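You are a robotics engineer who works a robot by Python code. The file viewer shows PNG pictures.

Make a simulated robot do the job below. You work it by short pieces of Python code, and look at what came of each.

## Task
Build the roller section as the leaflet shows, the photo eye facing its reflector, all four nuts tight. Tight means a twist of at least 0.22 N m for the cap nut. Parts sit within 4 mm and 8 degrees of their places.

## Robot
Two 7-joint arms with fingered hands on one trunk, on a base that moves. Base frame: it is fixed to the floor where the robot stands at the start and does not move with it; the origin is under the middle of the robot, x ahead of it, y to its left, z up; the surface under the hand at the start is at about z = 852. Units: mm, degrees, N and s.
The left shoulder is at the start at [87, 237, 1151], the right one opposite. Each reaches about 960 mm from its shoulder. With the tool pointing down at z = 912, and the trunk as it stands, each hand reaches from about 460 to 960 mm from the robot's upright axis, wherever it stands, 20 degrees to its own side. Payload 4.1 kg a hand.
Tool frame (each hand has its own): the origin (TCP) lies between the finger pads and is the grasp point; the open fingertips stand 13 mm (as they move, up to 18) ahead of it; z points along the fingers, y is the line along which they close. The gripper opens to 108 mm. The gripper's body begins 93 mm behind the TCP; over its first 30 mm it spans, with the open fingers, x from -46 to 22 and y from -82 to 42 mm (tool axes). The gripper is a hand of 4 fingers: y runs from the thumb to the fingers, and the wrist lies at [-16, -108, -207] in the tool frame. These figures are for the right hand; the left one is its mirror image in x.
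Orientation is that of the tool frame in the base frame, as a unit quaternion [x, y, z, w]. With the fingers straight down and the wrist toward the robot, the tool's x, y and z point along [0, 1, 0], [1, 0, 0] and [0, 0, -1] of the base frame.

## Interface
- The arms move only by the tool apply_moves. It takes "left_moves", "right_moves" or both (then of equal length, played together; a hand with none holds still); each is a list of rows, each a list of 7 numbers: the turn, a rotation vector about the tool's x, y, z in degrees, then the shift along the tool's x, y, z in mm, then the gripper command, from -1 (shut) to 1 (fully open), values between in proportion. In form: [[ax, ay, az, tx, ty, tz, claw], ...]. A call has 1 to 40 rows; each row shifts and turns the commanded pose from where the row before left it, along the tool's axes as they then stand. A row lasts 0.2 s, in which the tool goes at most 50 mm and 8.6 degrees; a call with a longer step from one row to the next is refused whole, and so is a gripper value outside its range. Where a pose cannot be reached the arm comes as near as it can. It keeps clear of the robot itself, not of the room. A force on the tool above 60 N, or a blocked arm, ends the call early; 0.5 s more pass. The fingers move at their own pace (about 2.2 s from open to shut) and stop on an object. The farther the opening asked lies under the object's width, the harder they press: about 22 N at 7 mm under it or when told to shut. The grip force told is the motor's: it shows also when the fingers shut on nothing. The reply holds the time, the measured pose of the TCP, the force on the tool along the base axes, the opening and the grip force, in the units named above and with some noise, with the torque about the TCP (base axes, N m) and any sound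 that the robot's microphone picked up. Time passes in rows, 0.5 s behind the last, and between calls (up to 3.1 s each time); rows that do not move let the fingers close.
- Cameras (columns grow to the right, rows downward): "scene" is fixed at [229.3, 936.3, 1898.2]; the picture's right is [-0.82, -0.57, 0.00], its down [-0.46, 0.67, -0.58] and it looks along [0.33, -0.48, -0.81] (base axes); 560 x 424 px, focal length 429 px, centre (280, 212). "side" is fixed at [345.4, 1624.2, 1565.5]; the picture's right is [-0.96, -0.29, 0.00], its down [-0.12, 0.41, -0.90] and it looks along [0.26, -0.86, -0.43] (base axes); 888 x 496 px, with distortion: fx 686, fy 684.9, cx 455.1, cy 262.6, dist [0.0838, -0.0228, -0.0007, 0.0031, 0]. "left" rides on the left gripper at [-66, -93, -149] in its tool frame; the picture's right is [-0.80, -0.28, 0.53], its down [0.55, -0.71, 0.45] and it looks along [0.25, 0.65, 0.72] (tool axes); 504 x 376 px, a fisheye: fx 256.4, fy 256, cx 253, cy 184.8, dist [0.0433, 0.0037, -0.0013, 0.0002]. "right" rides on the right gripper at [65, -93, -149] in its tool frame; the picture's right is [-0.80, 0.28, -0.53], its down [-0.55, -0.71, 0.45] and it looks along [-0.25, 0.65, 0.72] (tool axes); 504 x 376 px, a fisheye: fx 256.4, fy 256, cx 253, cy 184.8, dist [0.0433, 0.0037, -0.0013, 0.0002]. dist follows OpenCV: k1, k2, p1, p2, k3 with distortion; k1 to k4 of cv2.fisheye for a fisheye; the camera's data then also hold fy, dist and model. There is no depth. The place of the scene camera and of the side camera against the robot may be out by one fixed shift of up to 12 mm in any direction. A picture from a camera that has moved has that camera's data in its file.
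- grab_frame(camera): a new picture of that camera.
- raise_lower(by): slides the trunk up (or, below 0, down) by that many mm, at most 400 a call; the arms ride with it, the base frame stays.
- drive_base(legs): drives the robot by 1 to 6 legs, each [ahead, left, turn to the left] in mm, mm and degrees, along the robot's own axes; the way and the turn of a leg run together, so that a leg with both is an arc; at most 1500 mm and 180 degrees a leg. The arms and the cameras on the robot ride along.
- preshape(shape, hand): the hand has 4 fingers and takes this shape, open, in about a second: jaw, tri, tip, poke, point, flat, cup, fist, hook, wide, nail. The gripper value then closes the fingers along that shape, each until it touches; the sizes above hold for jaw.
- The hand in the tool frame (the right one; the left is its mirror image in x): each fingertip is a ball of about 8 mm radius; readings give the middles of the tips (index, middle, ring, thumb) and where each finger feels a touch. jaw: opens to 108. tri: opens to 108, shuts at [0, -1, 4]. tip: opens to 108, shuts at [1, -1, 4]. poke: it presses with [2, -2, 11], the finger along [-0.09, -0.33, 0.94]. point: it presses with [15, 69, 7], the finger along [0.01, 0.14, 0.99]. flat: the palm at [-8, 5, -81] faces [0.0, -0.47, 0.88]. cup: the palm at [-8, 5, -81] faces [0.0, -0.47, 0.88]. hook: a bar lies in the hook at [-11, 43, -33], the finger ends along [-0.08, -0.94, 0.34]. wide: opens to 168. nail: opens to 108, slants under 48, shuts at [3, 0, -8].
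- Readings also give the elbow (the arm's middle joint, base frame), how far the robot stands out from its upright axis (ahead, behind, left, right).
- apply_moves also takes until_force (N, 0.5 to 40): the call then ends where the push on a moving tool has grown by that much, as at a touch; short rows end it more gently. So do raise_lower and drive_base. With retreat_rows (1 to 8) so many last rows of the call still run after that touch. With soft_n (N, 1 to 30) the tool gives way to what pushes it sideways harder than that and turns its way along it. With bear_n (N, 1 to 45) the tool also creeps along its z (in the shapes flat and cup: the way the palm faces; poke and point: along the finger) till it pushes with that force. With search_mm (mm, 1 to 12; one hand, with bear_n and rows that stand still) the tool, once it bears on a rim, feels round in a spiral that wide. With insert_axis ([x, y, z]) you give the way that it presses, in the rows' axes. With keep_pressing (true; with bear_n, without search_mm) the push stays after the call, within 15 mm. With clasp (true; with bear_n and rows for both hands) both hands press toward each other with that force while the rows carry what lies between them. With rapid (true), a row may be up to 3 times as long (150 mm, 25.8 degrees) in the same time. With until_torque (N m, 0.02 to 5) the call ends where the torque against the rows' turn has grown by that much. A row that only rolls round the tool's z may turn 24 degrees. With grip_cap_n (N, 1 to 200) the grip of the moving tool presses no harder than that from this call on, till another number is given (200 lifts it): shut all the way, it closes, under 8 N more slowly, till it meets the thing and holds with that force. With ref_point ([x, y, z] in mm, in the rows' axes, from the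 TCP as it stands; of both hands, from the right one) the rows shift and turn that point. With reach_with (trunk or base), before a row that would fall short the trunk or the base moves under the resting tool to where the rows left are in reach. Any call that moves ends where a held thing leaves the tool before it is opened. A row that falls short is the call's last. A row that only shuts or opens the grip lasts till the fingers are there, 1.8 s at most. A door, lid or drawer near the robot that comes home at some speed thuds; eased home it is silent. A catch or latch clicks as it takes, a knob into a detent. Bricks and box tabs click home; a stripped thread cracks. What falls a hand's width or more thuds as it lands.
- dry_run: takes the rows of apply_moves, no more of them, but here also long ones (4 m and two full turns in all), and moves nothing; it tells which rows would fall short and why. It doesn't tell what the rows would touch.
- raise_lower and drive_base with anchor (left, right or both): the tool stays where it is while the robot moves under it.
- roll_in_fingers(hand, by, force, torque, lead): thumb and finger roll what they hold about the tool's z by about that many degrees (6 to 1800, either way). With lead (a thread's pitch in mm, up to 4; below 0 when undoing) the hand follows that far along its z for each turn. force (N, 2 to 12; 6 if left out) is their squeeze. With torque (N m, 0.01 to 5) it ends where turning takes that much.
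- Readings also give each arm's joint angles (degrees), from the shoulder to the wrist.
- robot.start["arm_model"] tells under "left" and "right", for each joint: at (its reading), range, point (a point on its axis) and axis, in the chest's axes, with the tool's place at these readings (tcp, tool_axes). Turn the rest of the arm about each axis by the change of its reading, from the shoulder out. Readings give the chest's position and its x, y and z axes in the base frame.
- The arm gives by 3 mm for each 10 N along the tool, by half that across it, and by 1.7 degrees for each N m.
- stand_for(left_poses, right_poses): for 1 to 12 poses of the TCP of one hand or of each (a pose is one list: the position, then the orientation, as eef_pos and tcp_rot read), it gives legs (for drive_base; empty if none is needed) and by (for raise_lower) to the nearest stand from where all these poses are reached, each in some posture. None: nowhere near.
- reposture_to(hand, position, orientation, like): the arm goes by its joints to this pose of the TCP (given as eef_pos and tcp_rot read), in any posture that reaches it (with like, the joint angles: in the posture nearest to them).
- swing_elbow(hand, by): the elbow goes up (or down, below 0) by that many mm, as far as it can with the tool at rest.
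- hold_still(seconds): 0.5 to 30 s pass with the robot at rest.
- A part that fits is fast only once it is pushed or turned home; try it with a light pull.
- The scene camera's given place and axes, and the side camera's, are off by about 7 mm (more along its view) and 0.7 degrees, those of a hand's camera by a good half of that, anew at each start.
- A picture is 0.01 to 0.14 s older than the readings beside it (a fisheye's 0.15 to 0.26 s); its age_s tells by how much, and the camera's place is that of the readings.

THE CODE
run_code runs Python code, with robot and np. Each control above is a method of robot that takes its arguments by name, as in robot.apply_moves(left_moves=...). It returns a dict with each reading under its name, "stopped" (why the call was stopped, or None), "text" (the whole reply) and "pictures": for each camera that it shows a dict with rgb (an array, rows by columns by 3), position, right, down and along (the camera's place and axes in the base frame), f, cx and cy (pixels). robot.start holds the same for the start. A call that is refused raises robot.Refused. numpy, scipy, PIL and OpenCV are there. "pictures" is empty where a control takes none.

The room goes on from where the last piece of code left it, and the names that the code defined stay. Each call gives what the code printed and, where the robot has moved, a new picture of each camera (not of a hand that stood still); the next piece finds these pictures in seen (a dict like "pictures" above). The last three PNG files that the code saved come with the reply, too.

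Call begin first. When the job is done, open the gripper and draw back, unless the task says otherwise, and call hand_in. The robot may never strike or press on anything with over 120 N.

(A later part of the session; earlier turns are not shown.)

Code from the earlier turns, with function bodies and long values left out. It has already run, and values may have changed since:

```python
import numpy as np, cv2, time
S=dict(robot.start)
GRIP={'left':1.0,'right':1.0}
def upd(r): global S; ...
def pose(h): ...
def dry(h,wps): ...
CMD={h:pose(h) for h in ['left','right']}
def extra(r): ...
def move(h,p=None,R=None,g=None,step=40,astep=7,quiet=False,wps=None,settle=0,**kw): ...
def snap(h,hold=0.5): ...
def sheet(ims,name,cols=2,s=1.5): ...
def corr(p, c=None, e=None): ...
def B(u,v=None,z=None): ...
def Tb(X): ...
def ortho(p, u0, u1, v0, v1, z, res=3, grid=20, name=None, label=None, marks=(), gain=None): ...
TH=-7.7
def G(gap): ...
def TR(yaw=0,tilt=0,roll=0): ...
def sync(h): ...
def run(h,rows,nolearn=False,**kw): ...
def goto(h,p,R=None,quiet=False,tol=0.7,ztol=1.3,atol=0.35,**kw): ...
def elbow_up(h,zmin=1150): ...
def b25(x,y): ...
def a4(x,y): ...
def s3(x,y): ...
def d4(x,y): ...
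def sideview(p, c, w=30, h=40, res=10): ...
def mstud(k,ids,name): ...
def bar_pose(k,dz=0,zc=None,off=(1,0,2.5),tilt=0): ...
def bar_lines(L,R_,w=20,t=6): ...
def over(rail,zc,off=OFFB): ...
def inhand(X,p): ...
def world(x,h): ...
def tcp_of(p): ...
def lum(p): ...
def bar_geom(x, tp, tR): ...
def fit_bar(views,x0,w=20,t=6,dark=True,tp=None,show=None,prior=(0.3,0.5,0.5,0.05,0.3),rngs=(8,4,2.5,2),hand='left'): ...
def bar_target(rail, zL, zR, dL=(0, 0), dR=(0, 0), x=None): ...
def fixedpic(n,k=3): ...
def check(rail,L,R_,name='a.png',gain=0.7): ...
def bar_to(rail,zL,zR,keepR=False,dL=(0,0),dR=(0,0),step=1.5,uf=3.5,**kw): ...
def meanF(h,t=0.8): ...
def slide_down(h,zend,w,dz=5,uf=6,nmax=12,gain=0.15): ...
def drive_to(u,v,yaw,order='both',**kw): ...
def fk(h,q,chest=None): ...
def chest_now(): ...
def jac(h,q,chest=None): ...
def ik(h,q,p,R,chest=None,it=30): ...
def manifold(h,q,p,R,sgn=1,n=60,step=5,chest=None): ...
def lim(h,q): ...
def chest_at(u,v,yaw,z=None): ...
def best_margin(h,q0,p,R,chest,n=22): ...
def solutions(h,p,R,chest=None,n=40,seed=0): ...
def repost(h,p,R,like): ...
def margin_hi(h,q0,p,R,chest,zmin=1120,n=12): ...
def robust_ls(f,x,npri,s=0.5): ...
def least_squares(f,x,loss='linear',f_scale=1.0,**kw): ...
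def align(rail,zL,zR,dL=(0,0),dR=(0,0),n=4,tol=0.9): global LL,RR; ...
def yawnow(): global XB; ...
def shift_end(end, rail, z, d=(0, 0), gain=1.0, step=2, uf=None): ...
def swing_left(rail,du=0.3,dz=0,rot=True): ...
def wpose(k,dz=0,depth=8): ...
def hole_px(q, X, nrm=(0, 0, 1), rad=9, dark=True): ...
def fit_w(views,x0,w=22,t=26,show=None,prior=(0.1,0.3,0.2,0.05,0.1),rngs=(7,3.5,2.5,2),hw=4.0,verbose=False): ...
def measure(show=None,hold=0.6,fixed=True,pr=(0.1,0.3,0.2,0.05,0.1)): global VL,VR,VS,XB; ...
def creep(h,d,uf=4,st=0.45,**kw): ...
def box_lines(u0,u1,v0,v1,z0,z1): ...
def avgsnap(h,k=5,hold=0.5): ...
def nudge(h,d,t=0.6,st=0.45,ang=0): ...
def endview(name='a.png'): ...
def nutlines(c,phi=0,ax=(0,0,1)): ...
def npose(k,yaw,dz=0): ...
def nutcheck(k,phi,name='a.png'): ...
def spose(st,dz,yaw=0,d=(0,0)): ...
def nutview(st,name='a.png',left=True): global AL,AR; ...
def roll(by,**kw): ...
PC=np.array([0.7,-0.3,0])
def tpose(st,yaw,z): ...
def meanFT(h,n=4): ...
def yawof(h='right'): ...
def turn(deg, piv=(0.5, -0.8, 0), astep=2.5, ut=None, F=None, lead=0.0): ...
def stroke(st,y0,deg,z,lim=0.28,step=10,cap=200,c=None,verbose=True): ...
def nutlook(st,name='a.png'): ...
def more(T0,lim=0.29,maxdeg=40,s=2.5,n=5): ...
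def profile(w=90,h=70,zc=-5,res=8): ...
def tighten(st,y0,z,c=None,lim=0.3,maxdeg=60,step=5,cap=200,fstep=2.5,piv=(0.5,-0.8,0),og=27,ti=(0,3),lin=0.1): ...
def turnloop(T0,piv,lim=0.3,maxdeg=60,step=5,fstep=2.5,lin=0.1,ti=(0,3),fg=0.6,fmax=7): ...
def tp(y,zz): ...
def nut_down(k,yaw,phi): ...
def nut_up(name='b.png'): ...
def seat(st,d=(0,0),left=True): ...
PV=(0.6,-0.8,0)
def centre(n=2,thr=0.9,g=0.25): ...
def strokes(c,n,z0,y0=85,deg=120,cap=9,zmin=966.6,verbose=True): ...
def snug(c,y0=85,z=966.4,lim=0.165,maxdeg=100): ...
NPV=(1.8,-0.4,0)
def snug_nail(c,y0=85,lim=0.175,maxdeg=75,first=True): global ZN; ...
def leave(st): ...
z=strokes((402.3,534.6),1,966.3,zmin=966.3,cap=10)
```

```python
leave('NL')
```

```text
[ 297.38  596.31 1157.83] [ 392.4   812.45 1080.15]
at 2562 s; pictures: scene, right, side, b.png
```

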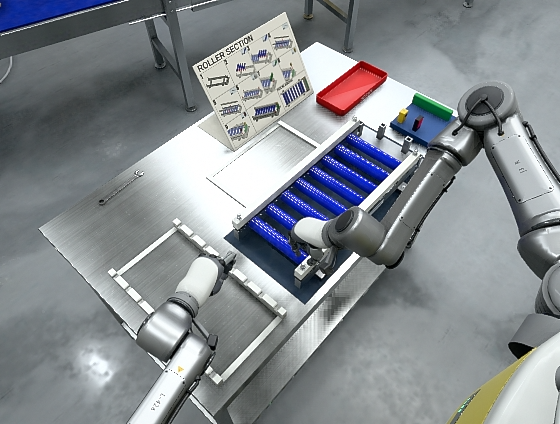

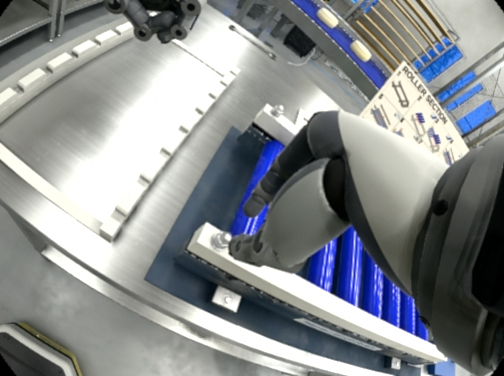

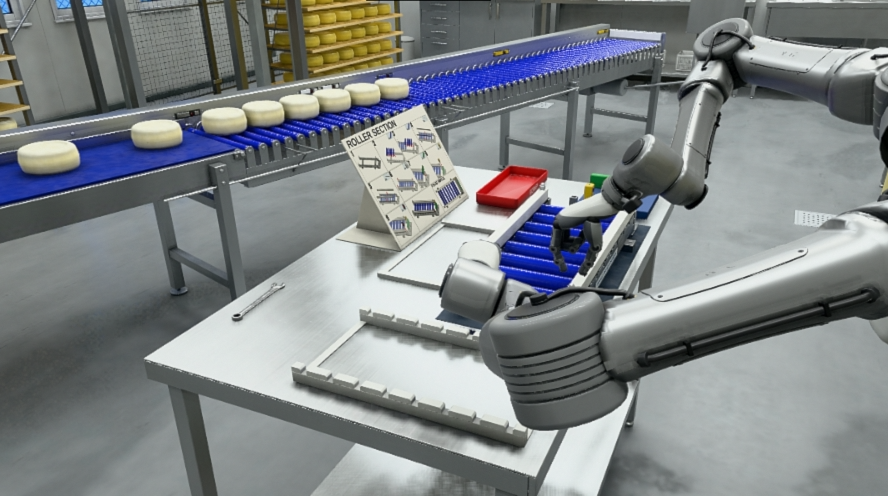

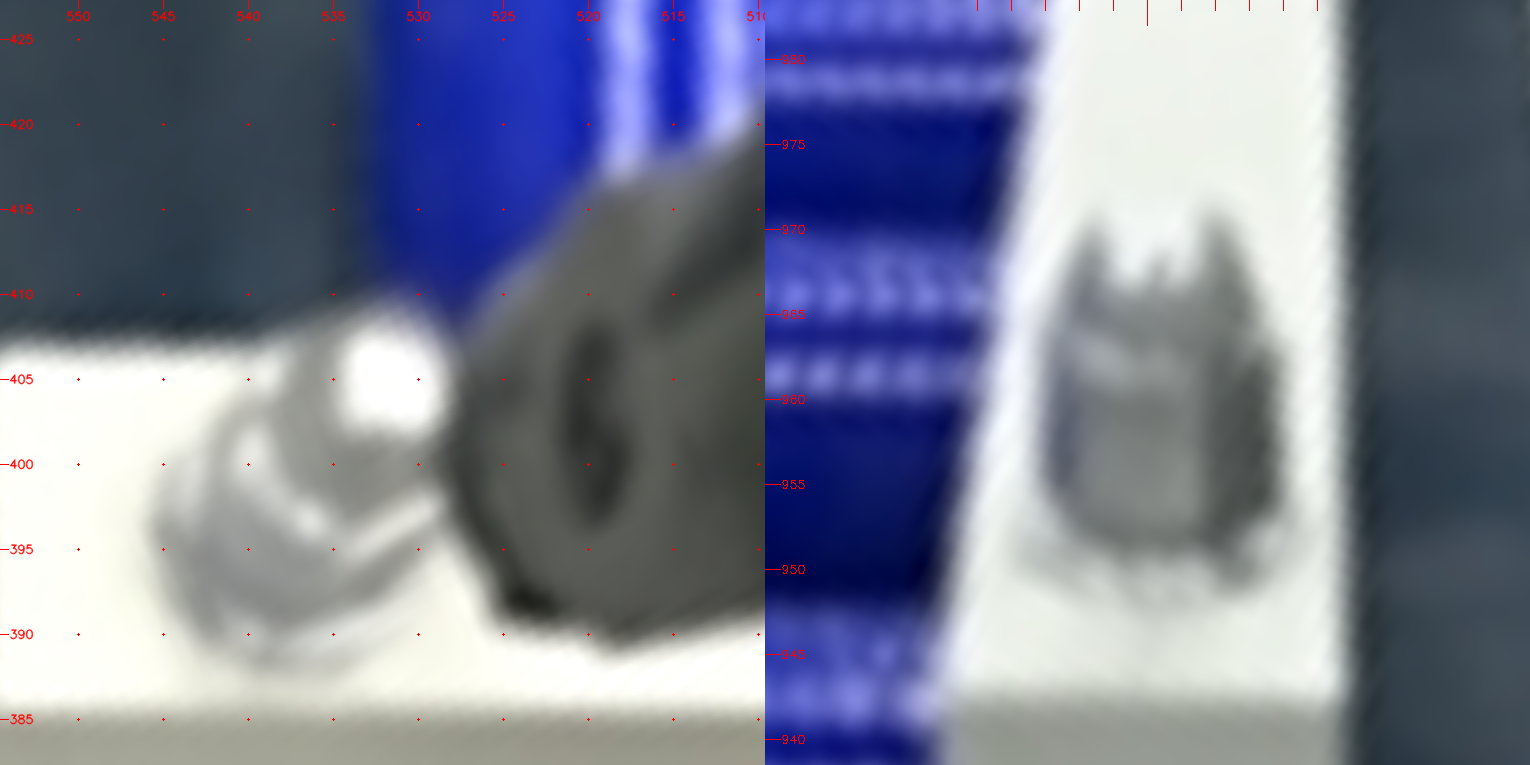

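```python
print({k:S[k] for k in S if 'chest' in k or 'stands' in k or 'joint' in k or 'out' in k})
print(S.keys())
q=fixedpic('side'); q2=fixedpic('scene')
sheet([ortho(q,980,1120,530,790,853,3.5,20),ortho(q2,980,1120,530,790,853,3.5,20)],'a.png',1,1)
```

```text
{'left_joint angles': [63.0, 47.5, -84.2, 101.6, 52.6, 1.7, 18.8], 'right_joint angles': [77.9, 64.8, -105.4, 135.5, 25.3, -69.2, 108.9], 'stands out': [694.0, 289.0, 515.0, 586.0], 'chest position': [-44.9, 726.2, 1310.5], 'chest axes': [[0.9914, -0.1308, -0.0043], [0.1308, 0.9914, 0.0003], [0.0042, -0.0009, 1.0]], "right joints allow a turn about the tool's z of": [80.0, -360.0], "left joints allow a turn about the tool's z of": [240.0, -130.0], 'left hand out of reach, approached as far as the arm can': 'row 1'}
dict_keys(['stopped', 'text', 'time', 'left_eef_pos', 'left_tcp_rot', 'left_wrist_force', 'left_ft_torque', 'left_finger_gap', 'left_grip_force', 'left_shape', 'left_fingertips', 'left_joint angles', 'left_elbow', 'right_eef_pos', 'right_tcp_rot', 'right_wrist_force', 'right_ft_torque', 'right_finger_gap', 'right_grip_force', 'right_shape', 'right_fingertips', 'right_joint angles', 'right_elbow', 'trunk travel left (down, up)', 'robot x, y, heading', 'stands out', 'chest position', 'chest axes', 'pictures', 'arm_model', "right joints allow a turn about the tool's z of", 'taken', 'left_mean force', 'right_mean force', "left joints allow a turn about the tool's z of", 'left_touch', 'stopped in row 14 (left hand)', 'stopped in row 15 (left hand)', 'stopped in row 13 (left hand)', 'stopped in row 6 (left hand)', 'stopped in row 3 (left hand)', 'stopped in row 11 (left hand)', 'stopped in row 9 (left hand)', 'stopped in row 19 (left hand)', 'cut short', 'left hand out of reach, approached as far as the arm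 can', 'stopped in row 25 (left hand)', 'stopped in row 16 (left hand)', 'stopped in row 26 (left hand)', 'right_touch', 'stopped in row 25 (right hand)', 'stopped in row 23 (right hand)', 'stopped in row 6 (right hand)', 'fingers rolled', 'strokes', 'stopped in row 5 (right hand)', 'stopped in row 17 (right hand)', 'stopped in row 21 (right hand)', 'stopped in row 26 (right hand)', 'stopped in row 7 (right hand)', 'stopped in row 18 (right hand)', 'stopped in row 20 (right hand)', 'stopped in row 19 (right hand)', 'stopped in row 27 (right hand)', 'stopped in row 16 (right hand)', 'stopped in row 14 (right hand)'])
at 2562 s; pictures: a.png
```

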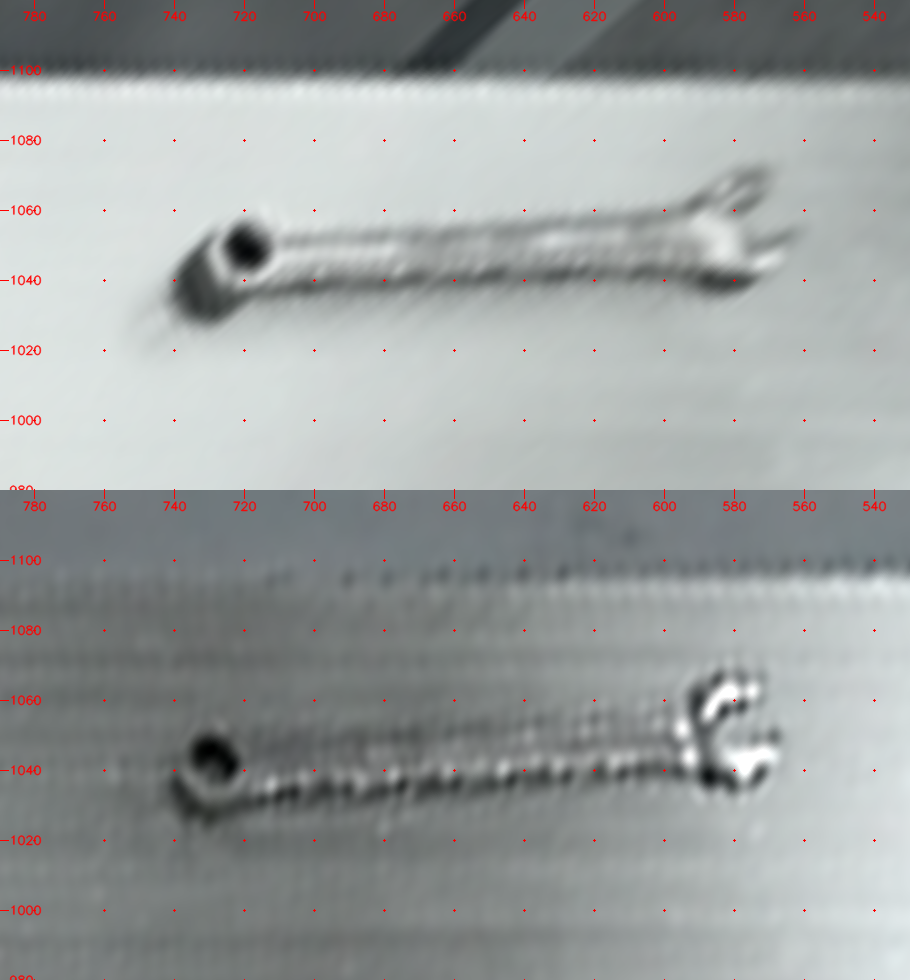

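```python
print(S['trunk travel left (down, up)'], Tb(fk('right',S['right_joint angles'])[2]).round())
q0=S['right_joint angles']
for (u,v,yaw) in [(20,760,45),(20,760,55),(20,700,60),(20,850,45),(20,850,60),(20,620,70)]:
    for z in (1310,1250,1200):
        print((u,v,yaw,z),margin_hi('right',[30,40,-60,50,0,-30,20],B(1044,655,853),TR(4,0),chest_at(u,v,yaw,z),zmin=1040))
print('left end')
for (u,v,yaw) in [(900,1240,-60),(800,1240,-45),(700,1240,-30),(600,1240,-20)]:
    for z in (1310,1250):
        print((u,v,yaw,z),margin_hi('right',q0,B(1044,655,853),TR(4,0),chest_at(u,v,yaw,z),zmin=1040))
```

```text
[-813.0, 127.0] [[ -76.  547. 1310.]
 [ -54.  478. 1327.]
 [  22.  393. 1336.]
 [ 219.  209. 1340.]
 [ 246.  297. 1279.]
 [ 289.  517. 1212.]
 [ 323.  517. 1169.]]
(20, 760, 45, 1310) [None]
(20, 760, 45, 1250) (38, [55, 67, -92, 40, 92, -26, 38], [621, 594, 1190])
(20, 760, 45, 1200) (47, [61, 73, -97, 49, 89, -28, 44], [623, 571, 1185])
(20, 760, 55, 1310) (31, [35, 69, -71, 33, 93, -24, 29], [623, 627, 1200])
(20, 760, 55, 1250) (48, [42, 81, -86, 50, 90, -21, 45], [631, 593, 1213])
(20, 760, 55, 1200) (55, [47, 87, -90, 57, 89, -24, 47], [630, 578, 1205])
(20, 700, 60, 1310) (39, [36, 74, -86, 41, 92, -18, 48], [637, 598, 1224])
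(20, 700, 60, 1250) (52, [40, 84, -89, 54, 83, -20, 58], [641, 568, 1223])
(20, 700, 60, 1200) (58, [34, 89, -73, 60, 79, -28, 56], [635, 540, 1196])
(20, 850, 45, 1310) [None]
(20, 850, 45, 1250) (27, [44, 67, -63, 29, 91, -33, 15], [609, 657, 1161])
(20, 850, 45, 1200) (41, [47, 76, -73, 43, 92, -32, 26], [609, 619, 1161])
(20, 850, 60, 1310) [None]
(20, 850, 60, 1250) (38, [10, 81, -38, 40, 95, -29, 17], [615, 653, 1178])
(20, 850, 60, 1200) (47, [7, 89, -40, 49, 98, -29, 23], [613, 633, 1175])
(20, 620, 70, 1310) (43, [31, 80, -93, 45, 92, -14, 61], [648, 586, 1241])
(20, 620, 70, 1250) (55, [32, 89, -88, 57, 82, -18, 68], [652, 557, 1237])
(20, 620, 70, 1200) (58, [3, 88, -33, 60, 69, -37, 58], [639, 501, 1170])
left end
(900, 1240, -60, 1310) (43, [66, 55, -104, 86, -54, 15, 126], [670, 675, 1254])
(900, 1240, -60, 1250) (33, [78, 60, -113, 111, 53, -12, 27], [667, 670, 1268])
(800, 1240, -45, 1310) (40, [62, 64, -105, 104, 33, -14, 45], [664, 633, 1264])
(800, 1240, -45, 1250) (34, [73, 68, -113, 110, 34, -13, 50], [664, 629, 1265])
(700, 1240, -30, 1310) (43, [57, 71, -103, 101, 20, -12, 65], [672, 611, 1272])
(700, 1240, -30, 1250) (36, [68, 76, -110, 108, 26, -13, 63], [668, 608, 1267])
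(600, 1240, -20, 1310) (48, [53, 73, -96, 96, 32, -13, 58], [664, 614, 1264])
(600, 1240, -20, 1250) (41, [63, 78, -102, 103, 38, -15, 56], [659, 609, 1257])
at 2562 s; pictures: none, as the robot has not moved
```

```python
p,R=CMD['right']; move('right',p+[0,0,90],R,step=20)
p,R=CMD['left']; move('left',p+[0,0,70],R,step=20)
print(S['left_elbow'],S['right_elbow'],S['stands out'])
drive_to(15,700,0)
```

```text
right t=2563.7 pos=[ 470.3  476.6 1093.6] eul=[-0.14 -0.33 -7.7 ] F=[0.3, -0.8, 0.2] T=[0.01, -0.03, 0.0] gap=22.2 gf=0.0 elb=[ 228.  178. 1409.] stop=None 
left t=2564.9 pos=[ 594.5  618.5 1085.4] eul=[ -0.06 -35.   -77.58] F=[-0.2, 0.8, 0.4] T=[-0.01, 0.0, -0.05] gap=0.1 gf=0.1 elb=[ 408. 1122. 1270.] stop=None 
[408.1, 1121.9, 1270.0] [227.9, 178.3, 1408.6] [693.0, 289.0, 525.0, 590.0]
base [ 14.03 694.84] 0.4 None
at 2567 s; pictures: scene, right, left, side
```

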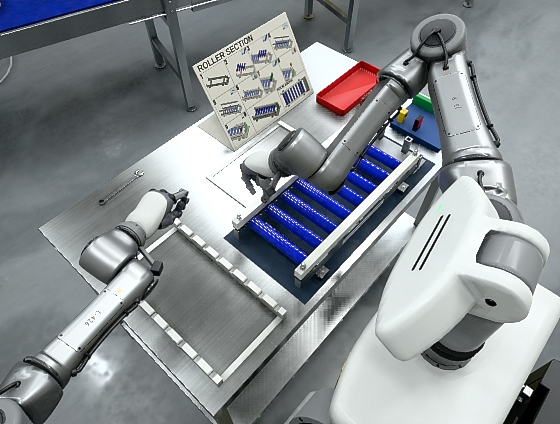

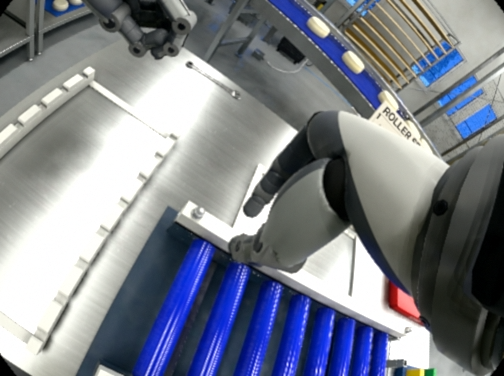

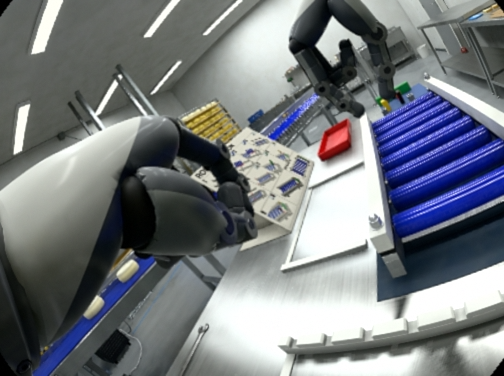

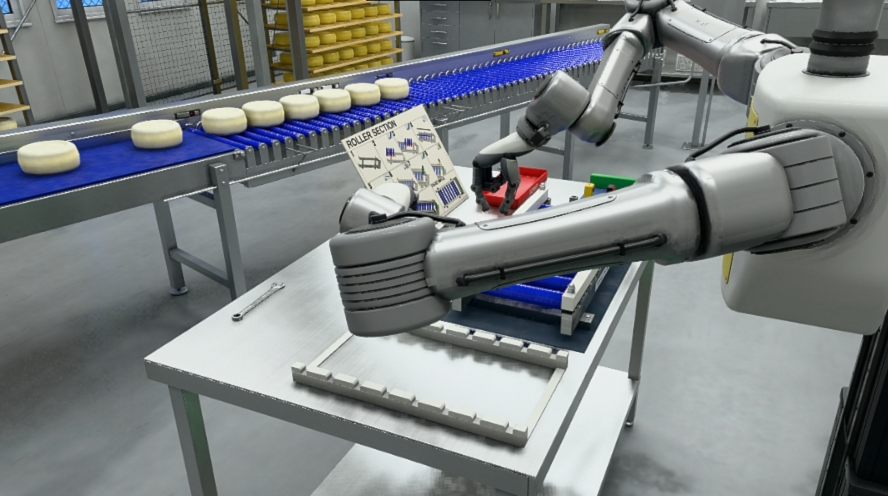

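```python
r=upd(robot.drive_base(legs=[[0,0,59.5]])); sync('left'); sync('right')
x,y,hd=S['robot x, y, heading']; print(Tb([x,y,0]),hd-TH,r['stopped'],extra(r))
print(Tb(pose('right')[0]),yawof(),Tb(pose('left')[0]),S['chest position'])
print(dry('right',[(B(800,800,1095),TR(25,0)),(B(1000,660,1050),TR(4,0)),(B(1044,655,950),TR(4,0))]))
```

```text
[ 14.08 699.7    0.  ] 60.1 None 
[ 446.16 1085.67 1091.7 ] 60.03369686526503 [ 361.91 1253.49 1083.9 ] [111.4, 693.6, 1308.0]
every row is in reach
right fingertips at the last pose, as now bent (base frame): [[1139.0, 508.0, 948.0], [1117.0, 500.0, 1003.0], [1113.0, 482.0, 1012.0], [1104.0, 509.0, 949.0]]
at 2570 s; pictures: scene, right, left, side
```

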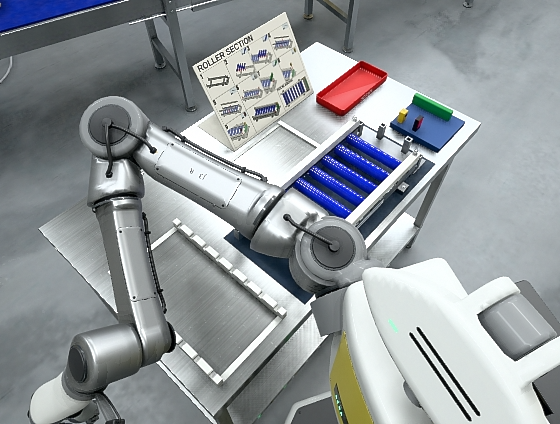

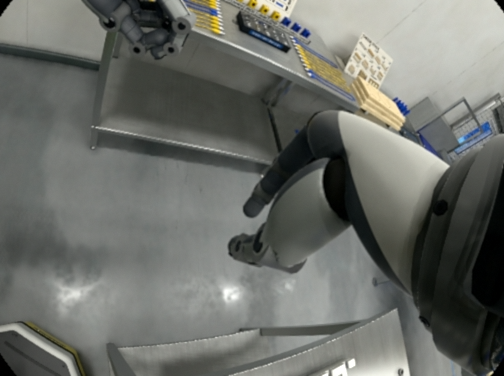

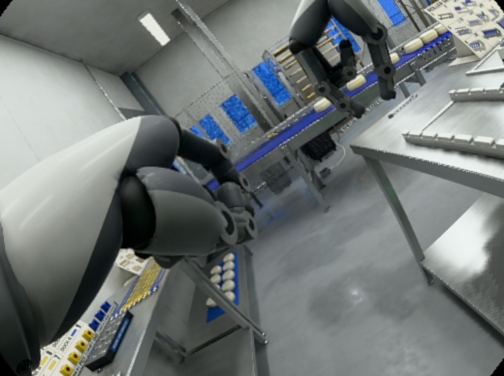

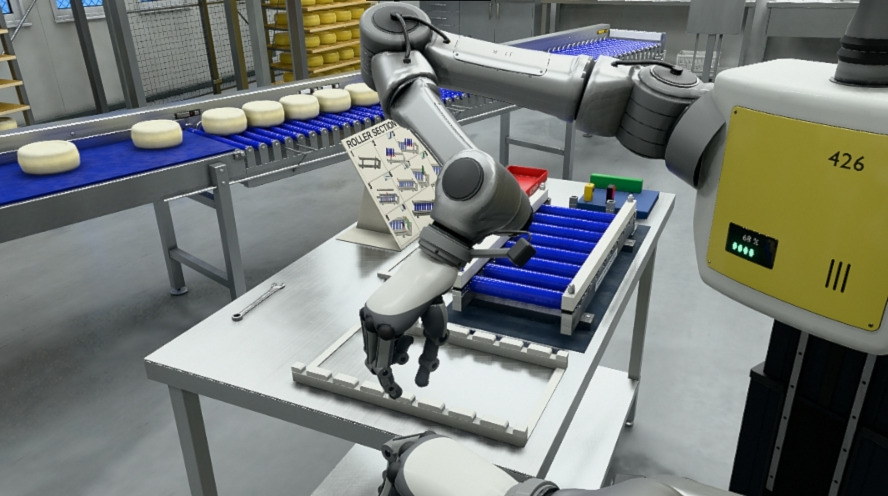

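```python
move('right',wps=[(B(800,800,1095),TR(25,0)),(B(1000,660,1050),TR(4,0))],step=35,astep=6)
upd(robot.raise_lower(by=-50)); sync('left'); sync('right')
upd(robot.preshape(shape='nail',hand='right')); GRIP['right']=1
move('right',B(1044,655,930),TR(4,0),g=G(30),step=20)
print(S['right_joint angles'],Tb(S['right_elbow']))
A1=avgsnap('right',4)
ortho(corr(A1),1000,1100,550,770,855,6,10,name='a.png');print(Tb(corr(A1)['position']))
```

```text
right t=2575.7 pos=[1079.1  520.8 1052.1] eul=[ 0.08 -0.08 -3.56] F=[0.3, -0.5, 0.1] T=[0.0, -0.02, 0.0] gap=22.2 gf=0.0 elb=[ 667.  422. 1412.] stop=None 
right t=2580.0 pos=[1122.4  508.7  930.1] eul=[ 0.08 -0.08 -3.56] F=[0.6, -1.0, 0.0] T=[-0.03, -0.02, -0.02] gap=30.6 gf=0.0 elb=[ 708.  484. 1304.] stop=None 
[63.0, 90.7, -116.9, 61.5, 93.9, -17.9, 55.9] [ 636.42  574.05 1303.7 ]
[ 937.19  709.57 1084.18]
at 2581 s; pictures: scene, right, left, side, a.png
```

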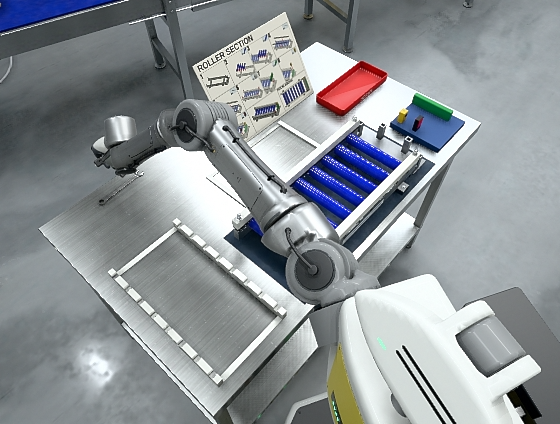

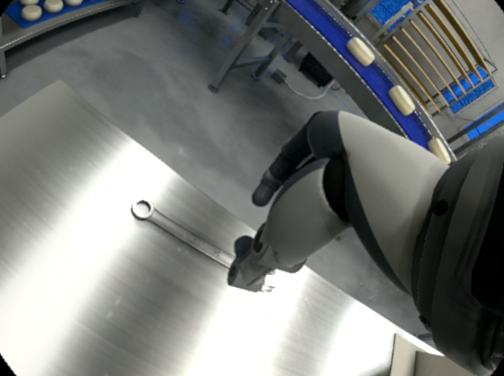

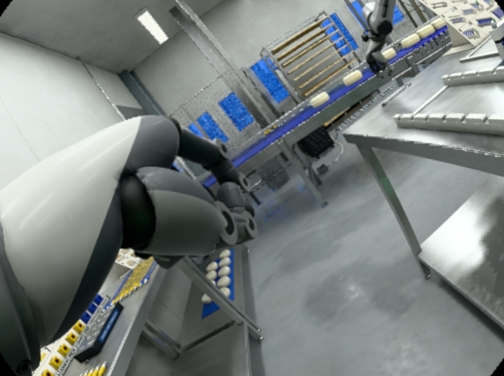

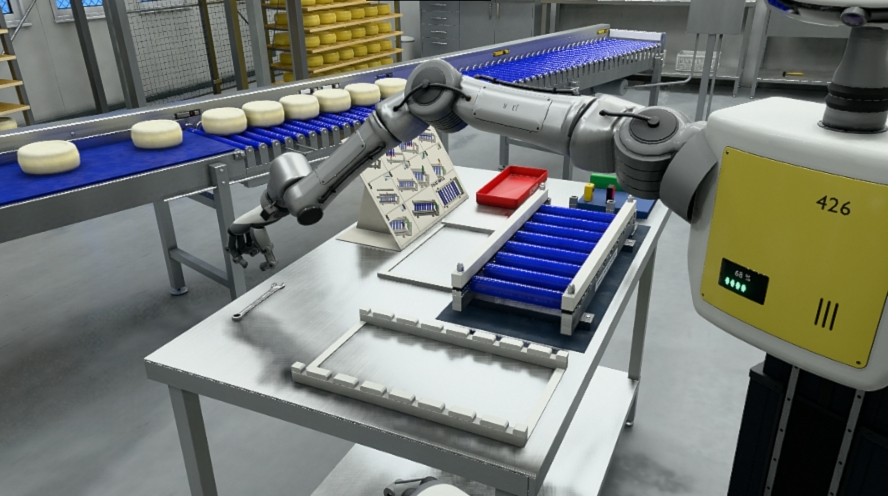

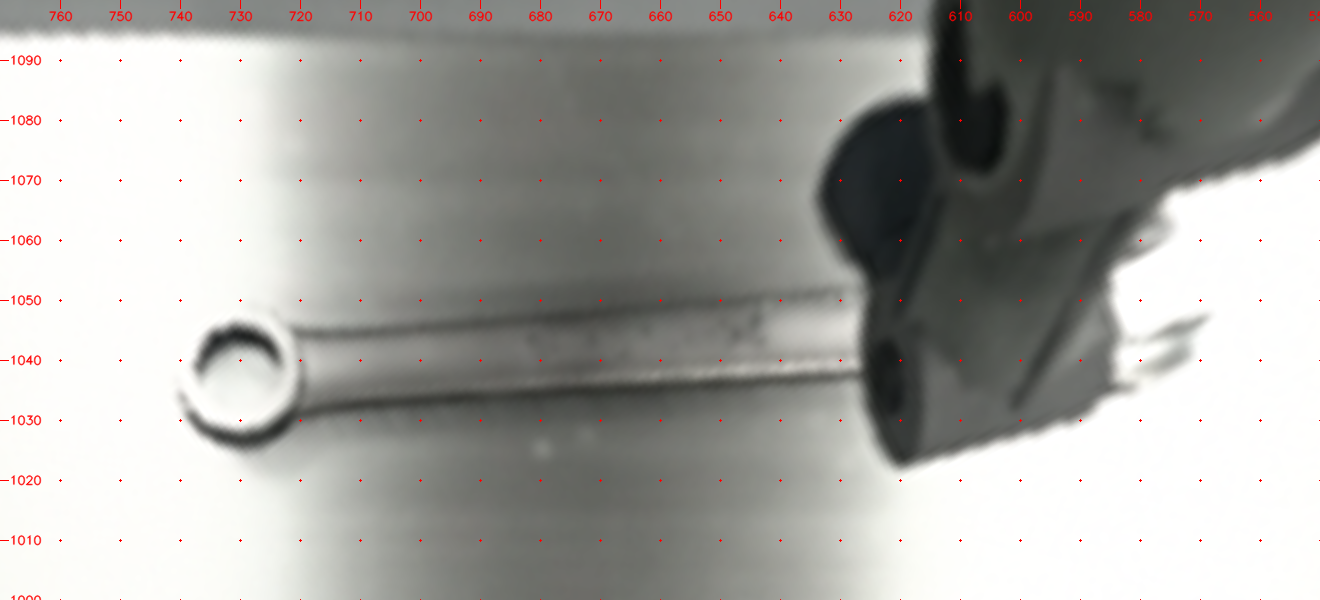

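```python
print(Tb(S['right_elbow']))
move('right',B(1075,650,885),TR(4,0),step=20); A2=avgsnap('right',5)
move('right',B(1075,525,885),TR(4,0),step=25); A3=avgsnap('right',5)
print(dry('right',[(B(1100,580,900),TR(4,-35))]))
move('right',B(1100,580,900),TR(4,-35),step=15,astep=5); A4=avgsnap('right',5)
print(S['right_joint angles'],Tb(S['right_elbow']))
print([Tb(corr(a)['position']) for a in (A2,A3,A4)])
sheet([ortho(corr(A2),1020,1060,705,750,859,16,5),ortho(corr(A3),1030,1070,560,605,856,16,5,gain=1.8)],'a.png',2,1)
sheet([ortho(corr(A3),1010,1080,550,760,855,7,10),sideview(corr(A4),B(1043,655,860),210,25,7) ],'b.png',1,1)
```

```text
[ 636.42  574.05 1303.7 ]
right t=2582.4 pos=[1153.1  499.5  885.1] eul=[ 0.08 -0.08 -3.56] F=[0.2, -0.4, -0.8] T=[-0.02, -0.04, -0.03] gap=30.8 gf=0.0 elb=[ 721.  530. 1216.] stop=None 
right t=2584.2 pos=[1138.2  414.3  885.3] eul=[-0.41  0.07 -3.97] F=[0.0, -0.5, -0.1] T=[0.0, 0.03, 0.01] gap=30.8 gf=0.1 elb=[ 705.  505. 1173.] stop=None right hand out of reach, approached as far as the arm can: row 4 (row 4: the arm is stretched; short by 13.0 mm and 0.0 degrees)
every row is in reach
right fingertips at the last pose, as now bent (base frame): [[1184.0, 465.0, 921.0], [1137.0, 459.0, 941.0], [1127.0, 441.0, 946.0], [1146.0, 467.0, 895.0]]
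right t=2587.3 pos=[1170.   465.8  900.9] eul=[ -0.48 -34.91  -3.33] F=[0.2, -0.1, -0.2] T=[0.03, -0.01, -0.02] gap=30.8 gf=0.1 elb=[ 627.  438. 1061.] stop=None 
[3.0, 58.1, 5.6, 42.9, -23.3, -13.0, 88.6] [ 562.85  518.19 1061.4 ]
[array([ 968.13,  704.69, 1039.7 ]), array([ 966.61,  618.07, 1039.41]), array([920.01, 668.01, 967.43])]
at 2588 s; pictures: scene, right, side, a.png, b.png
```

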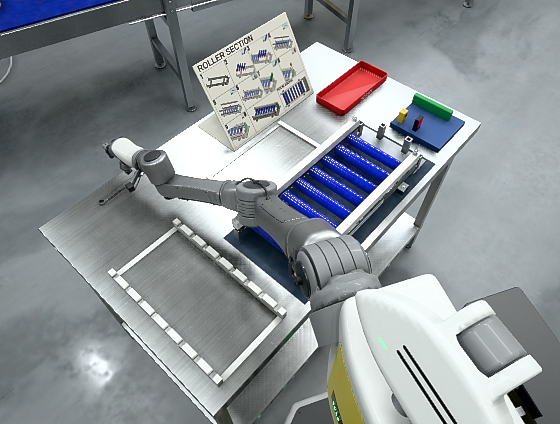

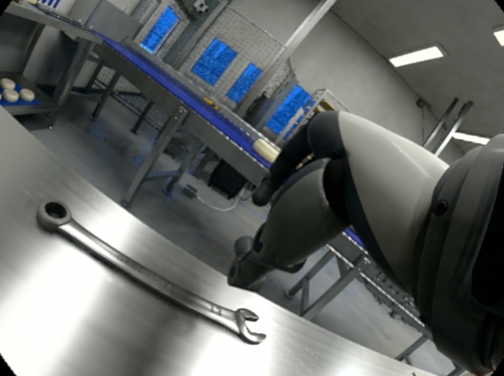

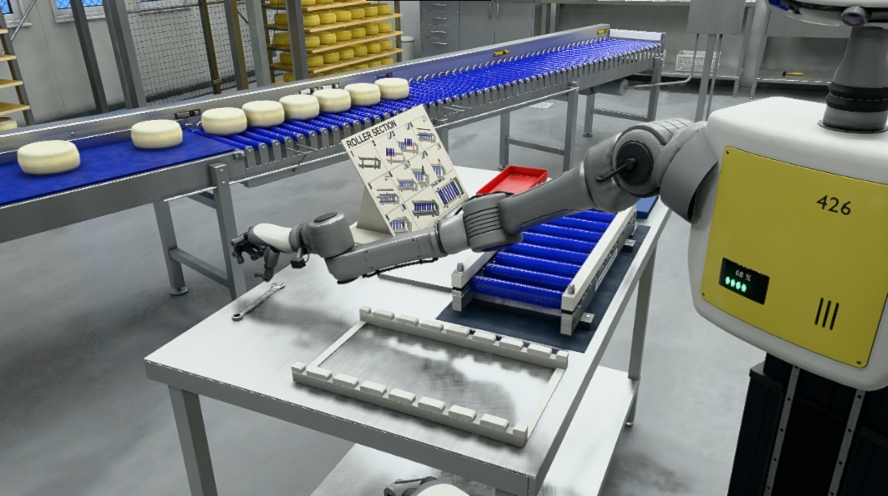

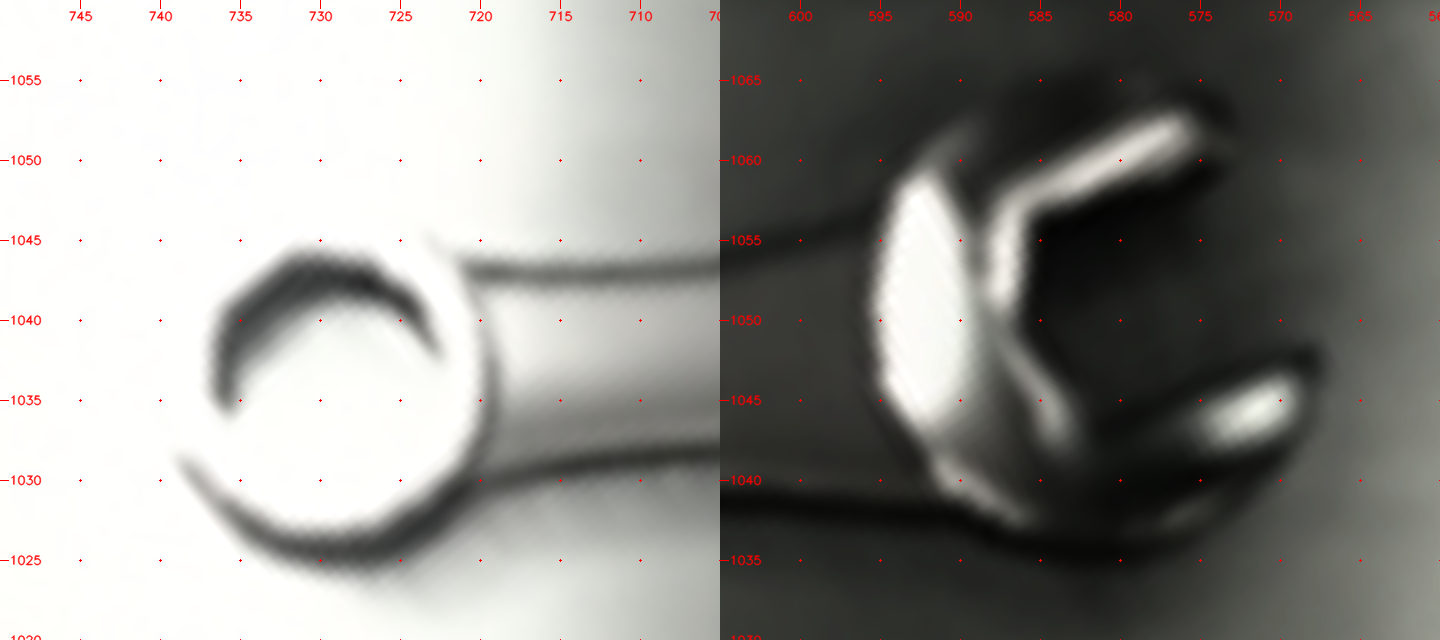

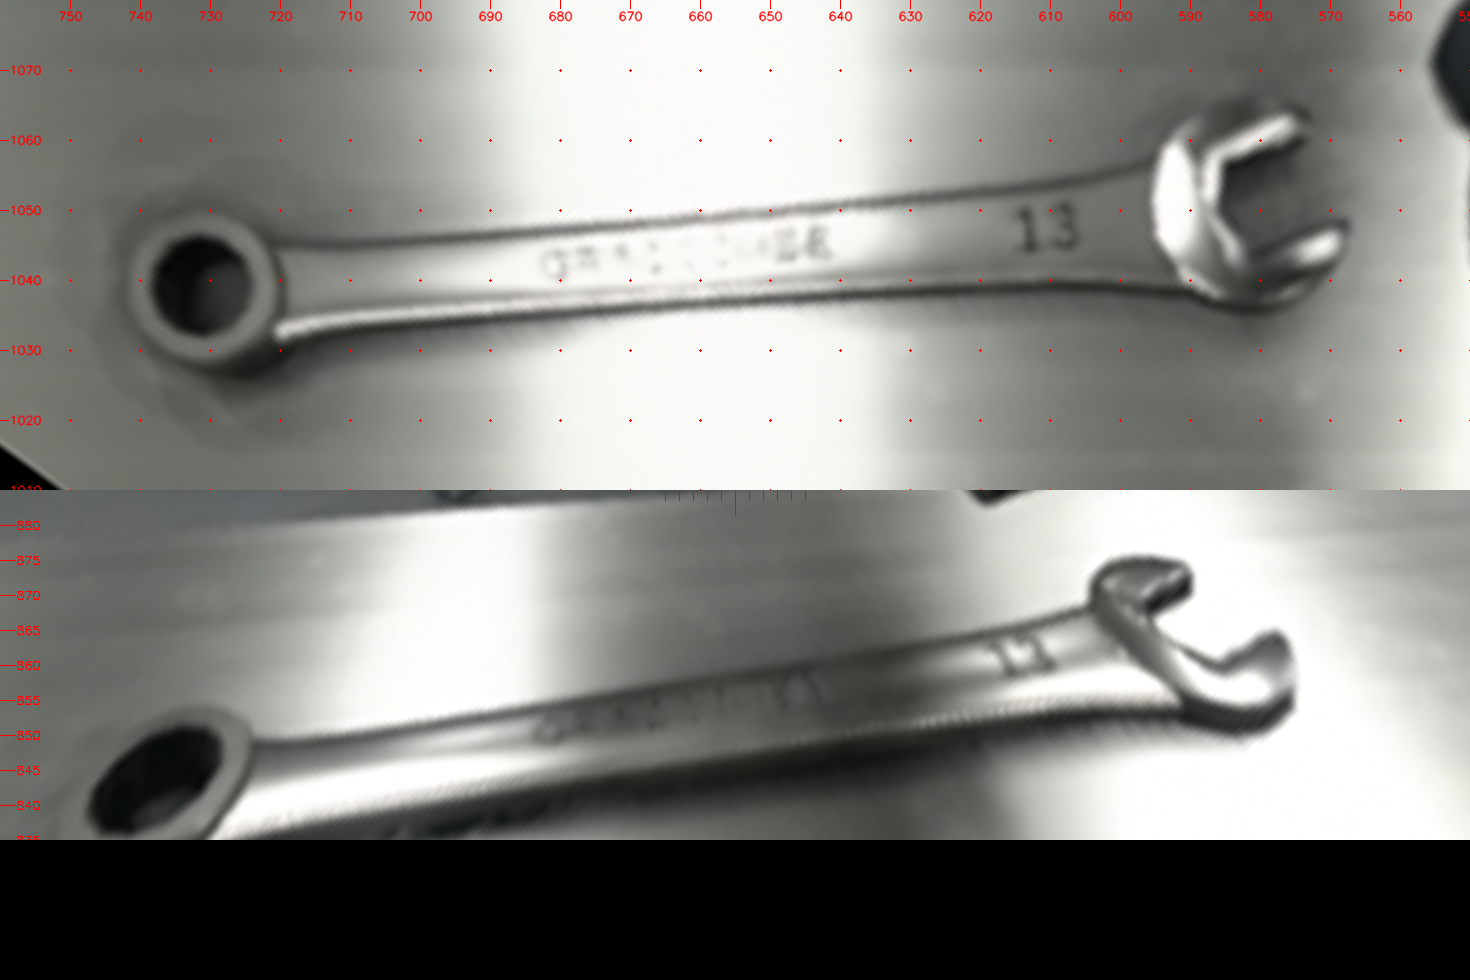

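```python
p,R=CMD['right']; move('right',p+B(-30,0,70),R,step=15); print(Tb(S['right_elbow']))
move('right',B(1030,660,990),TR(4,0),step=15,astep=4); print(Tb(S['right_elbow']),S['right_joint angles'])
```

```text
right t=2589.6 pos=[1141.2  470.8  970.3] eul=[ -0.17 -35.    -3.52] F=[0.2, 0.0, -1.2] T=[0.01, 0.01, -0.01] gap=30.8 gf=0.1 elb=[ 612.  364. 1122.] stop=None 
[ 558.25  442.49 1122.5 ]
right t=2592.0 pos=[1111.8  554.3  991.4] eul=[-0.16 -0.17 -4.13] F=[0.7, -0.1, 0.3] T=[0.0, 0.02, 0.02] gap=30.8 gf=0.0 elb=[ 679.  419. 1245.] stop=None 
[ 617.05  506.14 1245.  ] [13.6, 88.0, -26.6, 69.8, 62.7, -50.7, 54.6]
at 2592 s; pictures: scene, right, side
```

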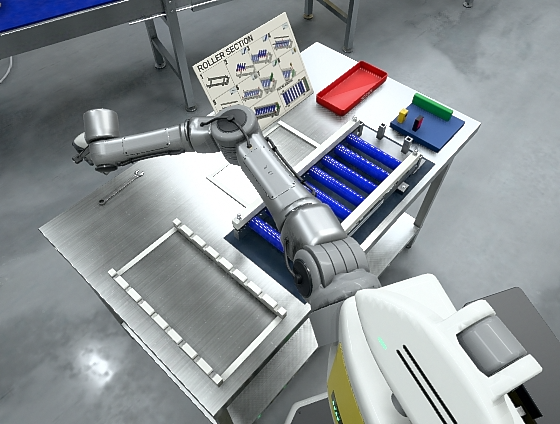

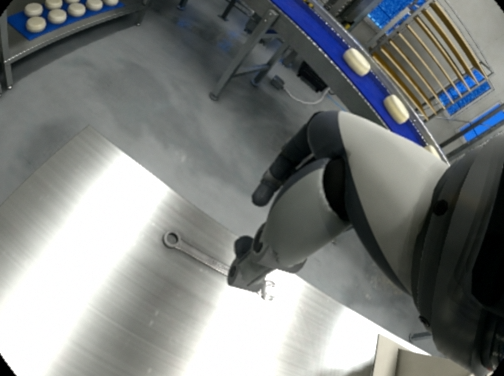

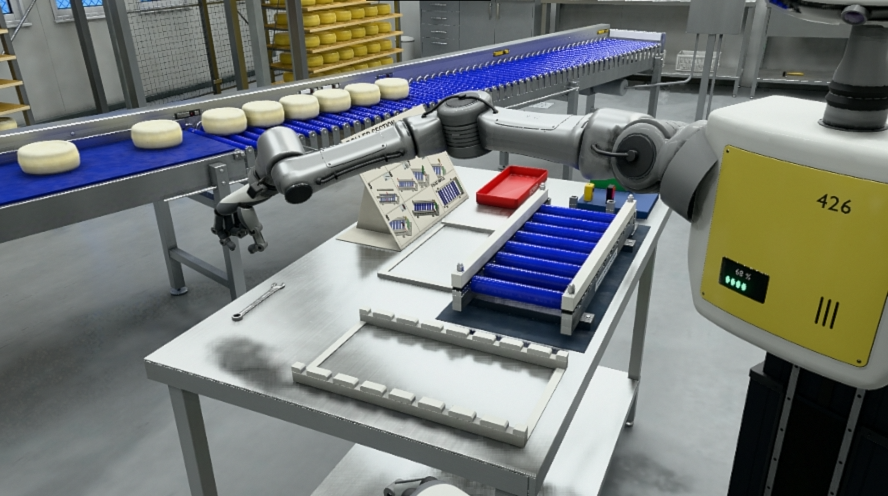

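```python
upd(robot.preshape(shape='poke',hand='right')); GRIP['right']=1
print(S['right_fingertips'])
tipb=np.array(S['right_fingertips'][0])
def probe(u,v,z0,yaw=4,depth=22,uf=1.5):
    R=TR(yaw,0); off=R.apply([tipb[0],tipb[1],0])
    p=B(u,v,z0)-off
    move('right',p+[0,0,10],R,step=20,quiet=True); goto('right',p,R,tol=0.8,quiet=True)
    r=creep('right',[0,0,-depth],uf=uf,st=0.6); F=meanF('right',0.5)
    print('  at',Tb(pose('right')[0]+pose('right')[1].apply(tipb)),'F',Tb(F),S['right_touch'][0],Tb(S['right_elbow']).round())
    a=snap('right',0)
    p,R=CMD['right']; move('right',p+[0,0,25],R,step=8,quiet=True); return a
a1=probe(1037.5,775,878)
a2=probe(1037.5,729.3,882)
sheet([ortho(corr(a2),1010,1070,700,760,858,10,10)],'a.png',1,1)
```

```text
[[-1.2, 33.4, 8.0], [-9.7, -4.6, -48.3], [-27.4, -7.9, -55.9], [8.1, 28.0, -11.2]]
FINE: large error [ -2.47 -37.75  -0.7 ] [0.17 0.16 0.43]
goto right False T [1001.49  811.6   878.7 ] err [ -2.47 -37.75  -0.7 ] [0.17 0.16 0.43] elb [ 696.  491. 1148.] gap 0.2 tries 0
 creep [1001.83  812.76  862.2 ] stopped in row 32 (right hand): the force on the tool changed by as much as was asked; the commanded pose now lies on the row's line, as far along as the tool got [0.4, -1.1, 0.1]
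  at [1035.25  813.76  854.31] F [0.33 0.03 0.06] [0.0, 7.3, -0.3] [ 620.  588. 1142.]
 creep [1004.64  728.58  861.8 ] stopped in row 36 (right hand): the force on the tool changed by as much as was asked; the commanded pose now lies on the row's line, as far along as the tool got [0.2, -0.4, 0.1]
  at [1037.43  728.98  854.81] F [ 0.19 -0.07  0.5 ] [5.2, 2.4, 11.4] [ 610.  530. 1162.]
at 2617 s; pictures: scene, right, side, a.png
```

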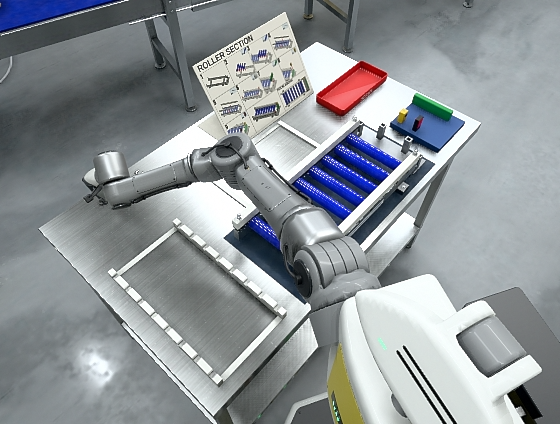

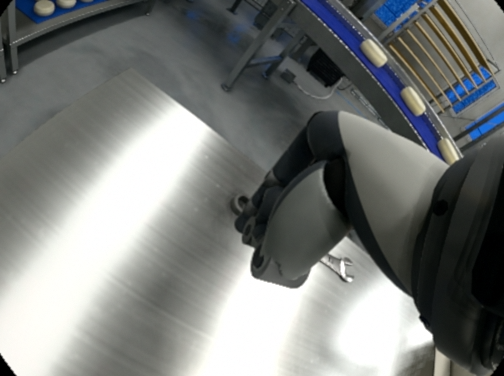

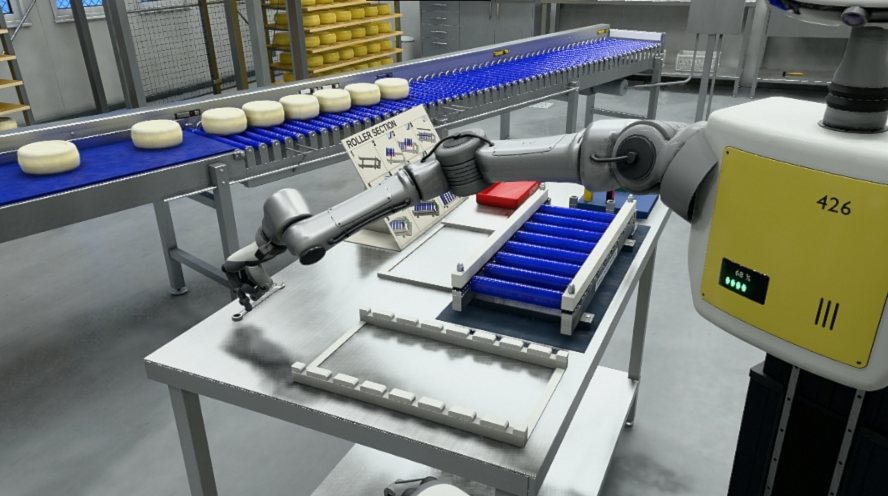

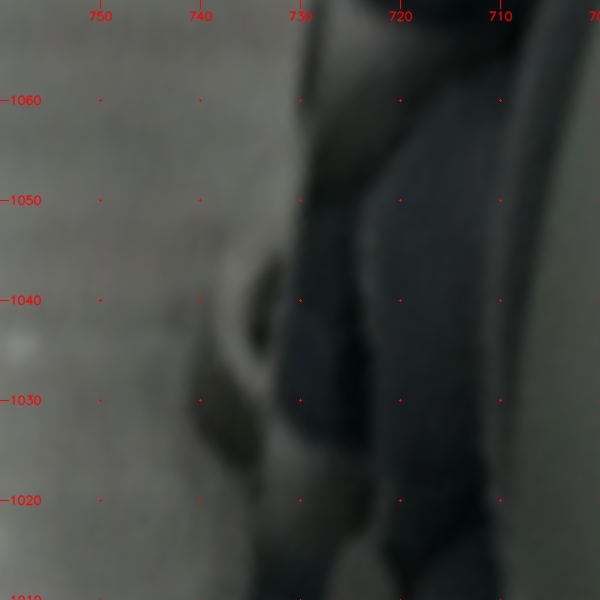

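```python
upd(robot.hold_still(seconds=0.5)); print(S['right_fingertips'])
tipb=np.array(S['right_fingertips'][0])
elbow_up('right',1220)
a2=probe(1037.5,729.3,884,depth=24)
a3=probe(1039.5,700,884,depth=24)
sheet([ortho(corr(a2),1010,1070,700,760,858,10,10),ortho(corr(a3),1010,1070,690,750,858,10,10)],'a.png',2,1)
```

```text
[[1.8, -0.1, 3.1], [-9.4, -3.1, -51.0], [-27.1, -7.1, -58.3], [6.2, -3.0, -44.6]]
elbow 1177.6 -> [695.6, 447.1, 1236.7] 
 creep [1038.11  728.06  864.2 ] stopped in row 36 (right hand): the force on the tool changed by as much as was asked; the commanded pose now lies on the row's line, as far along as the tool got [-0.4, -0.5, 0.0]
  at [1037.88  729.86  861.01] F [0.44 0.28 0.05] [-0.2, 0.5, 6.9] [ 634.  573. 1199.]
 creep [1040.08  697.85  869.5 ] stopped in row 29 (right hand): the force on the tool changed by as much as was asked; the commanded pose now lies on the row's line, as far along as the tool got [-0.6, 1.0, 2.7]
  at [1039.85  699.63  866.19] F [ 0.37 -0.17  1.93] [6.0, 2.8, 12.0] [ 631.  560. 1204.]
at 2643 s; pictures: scene, right, side, a.png
```

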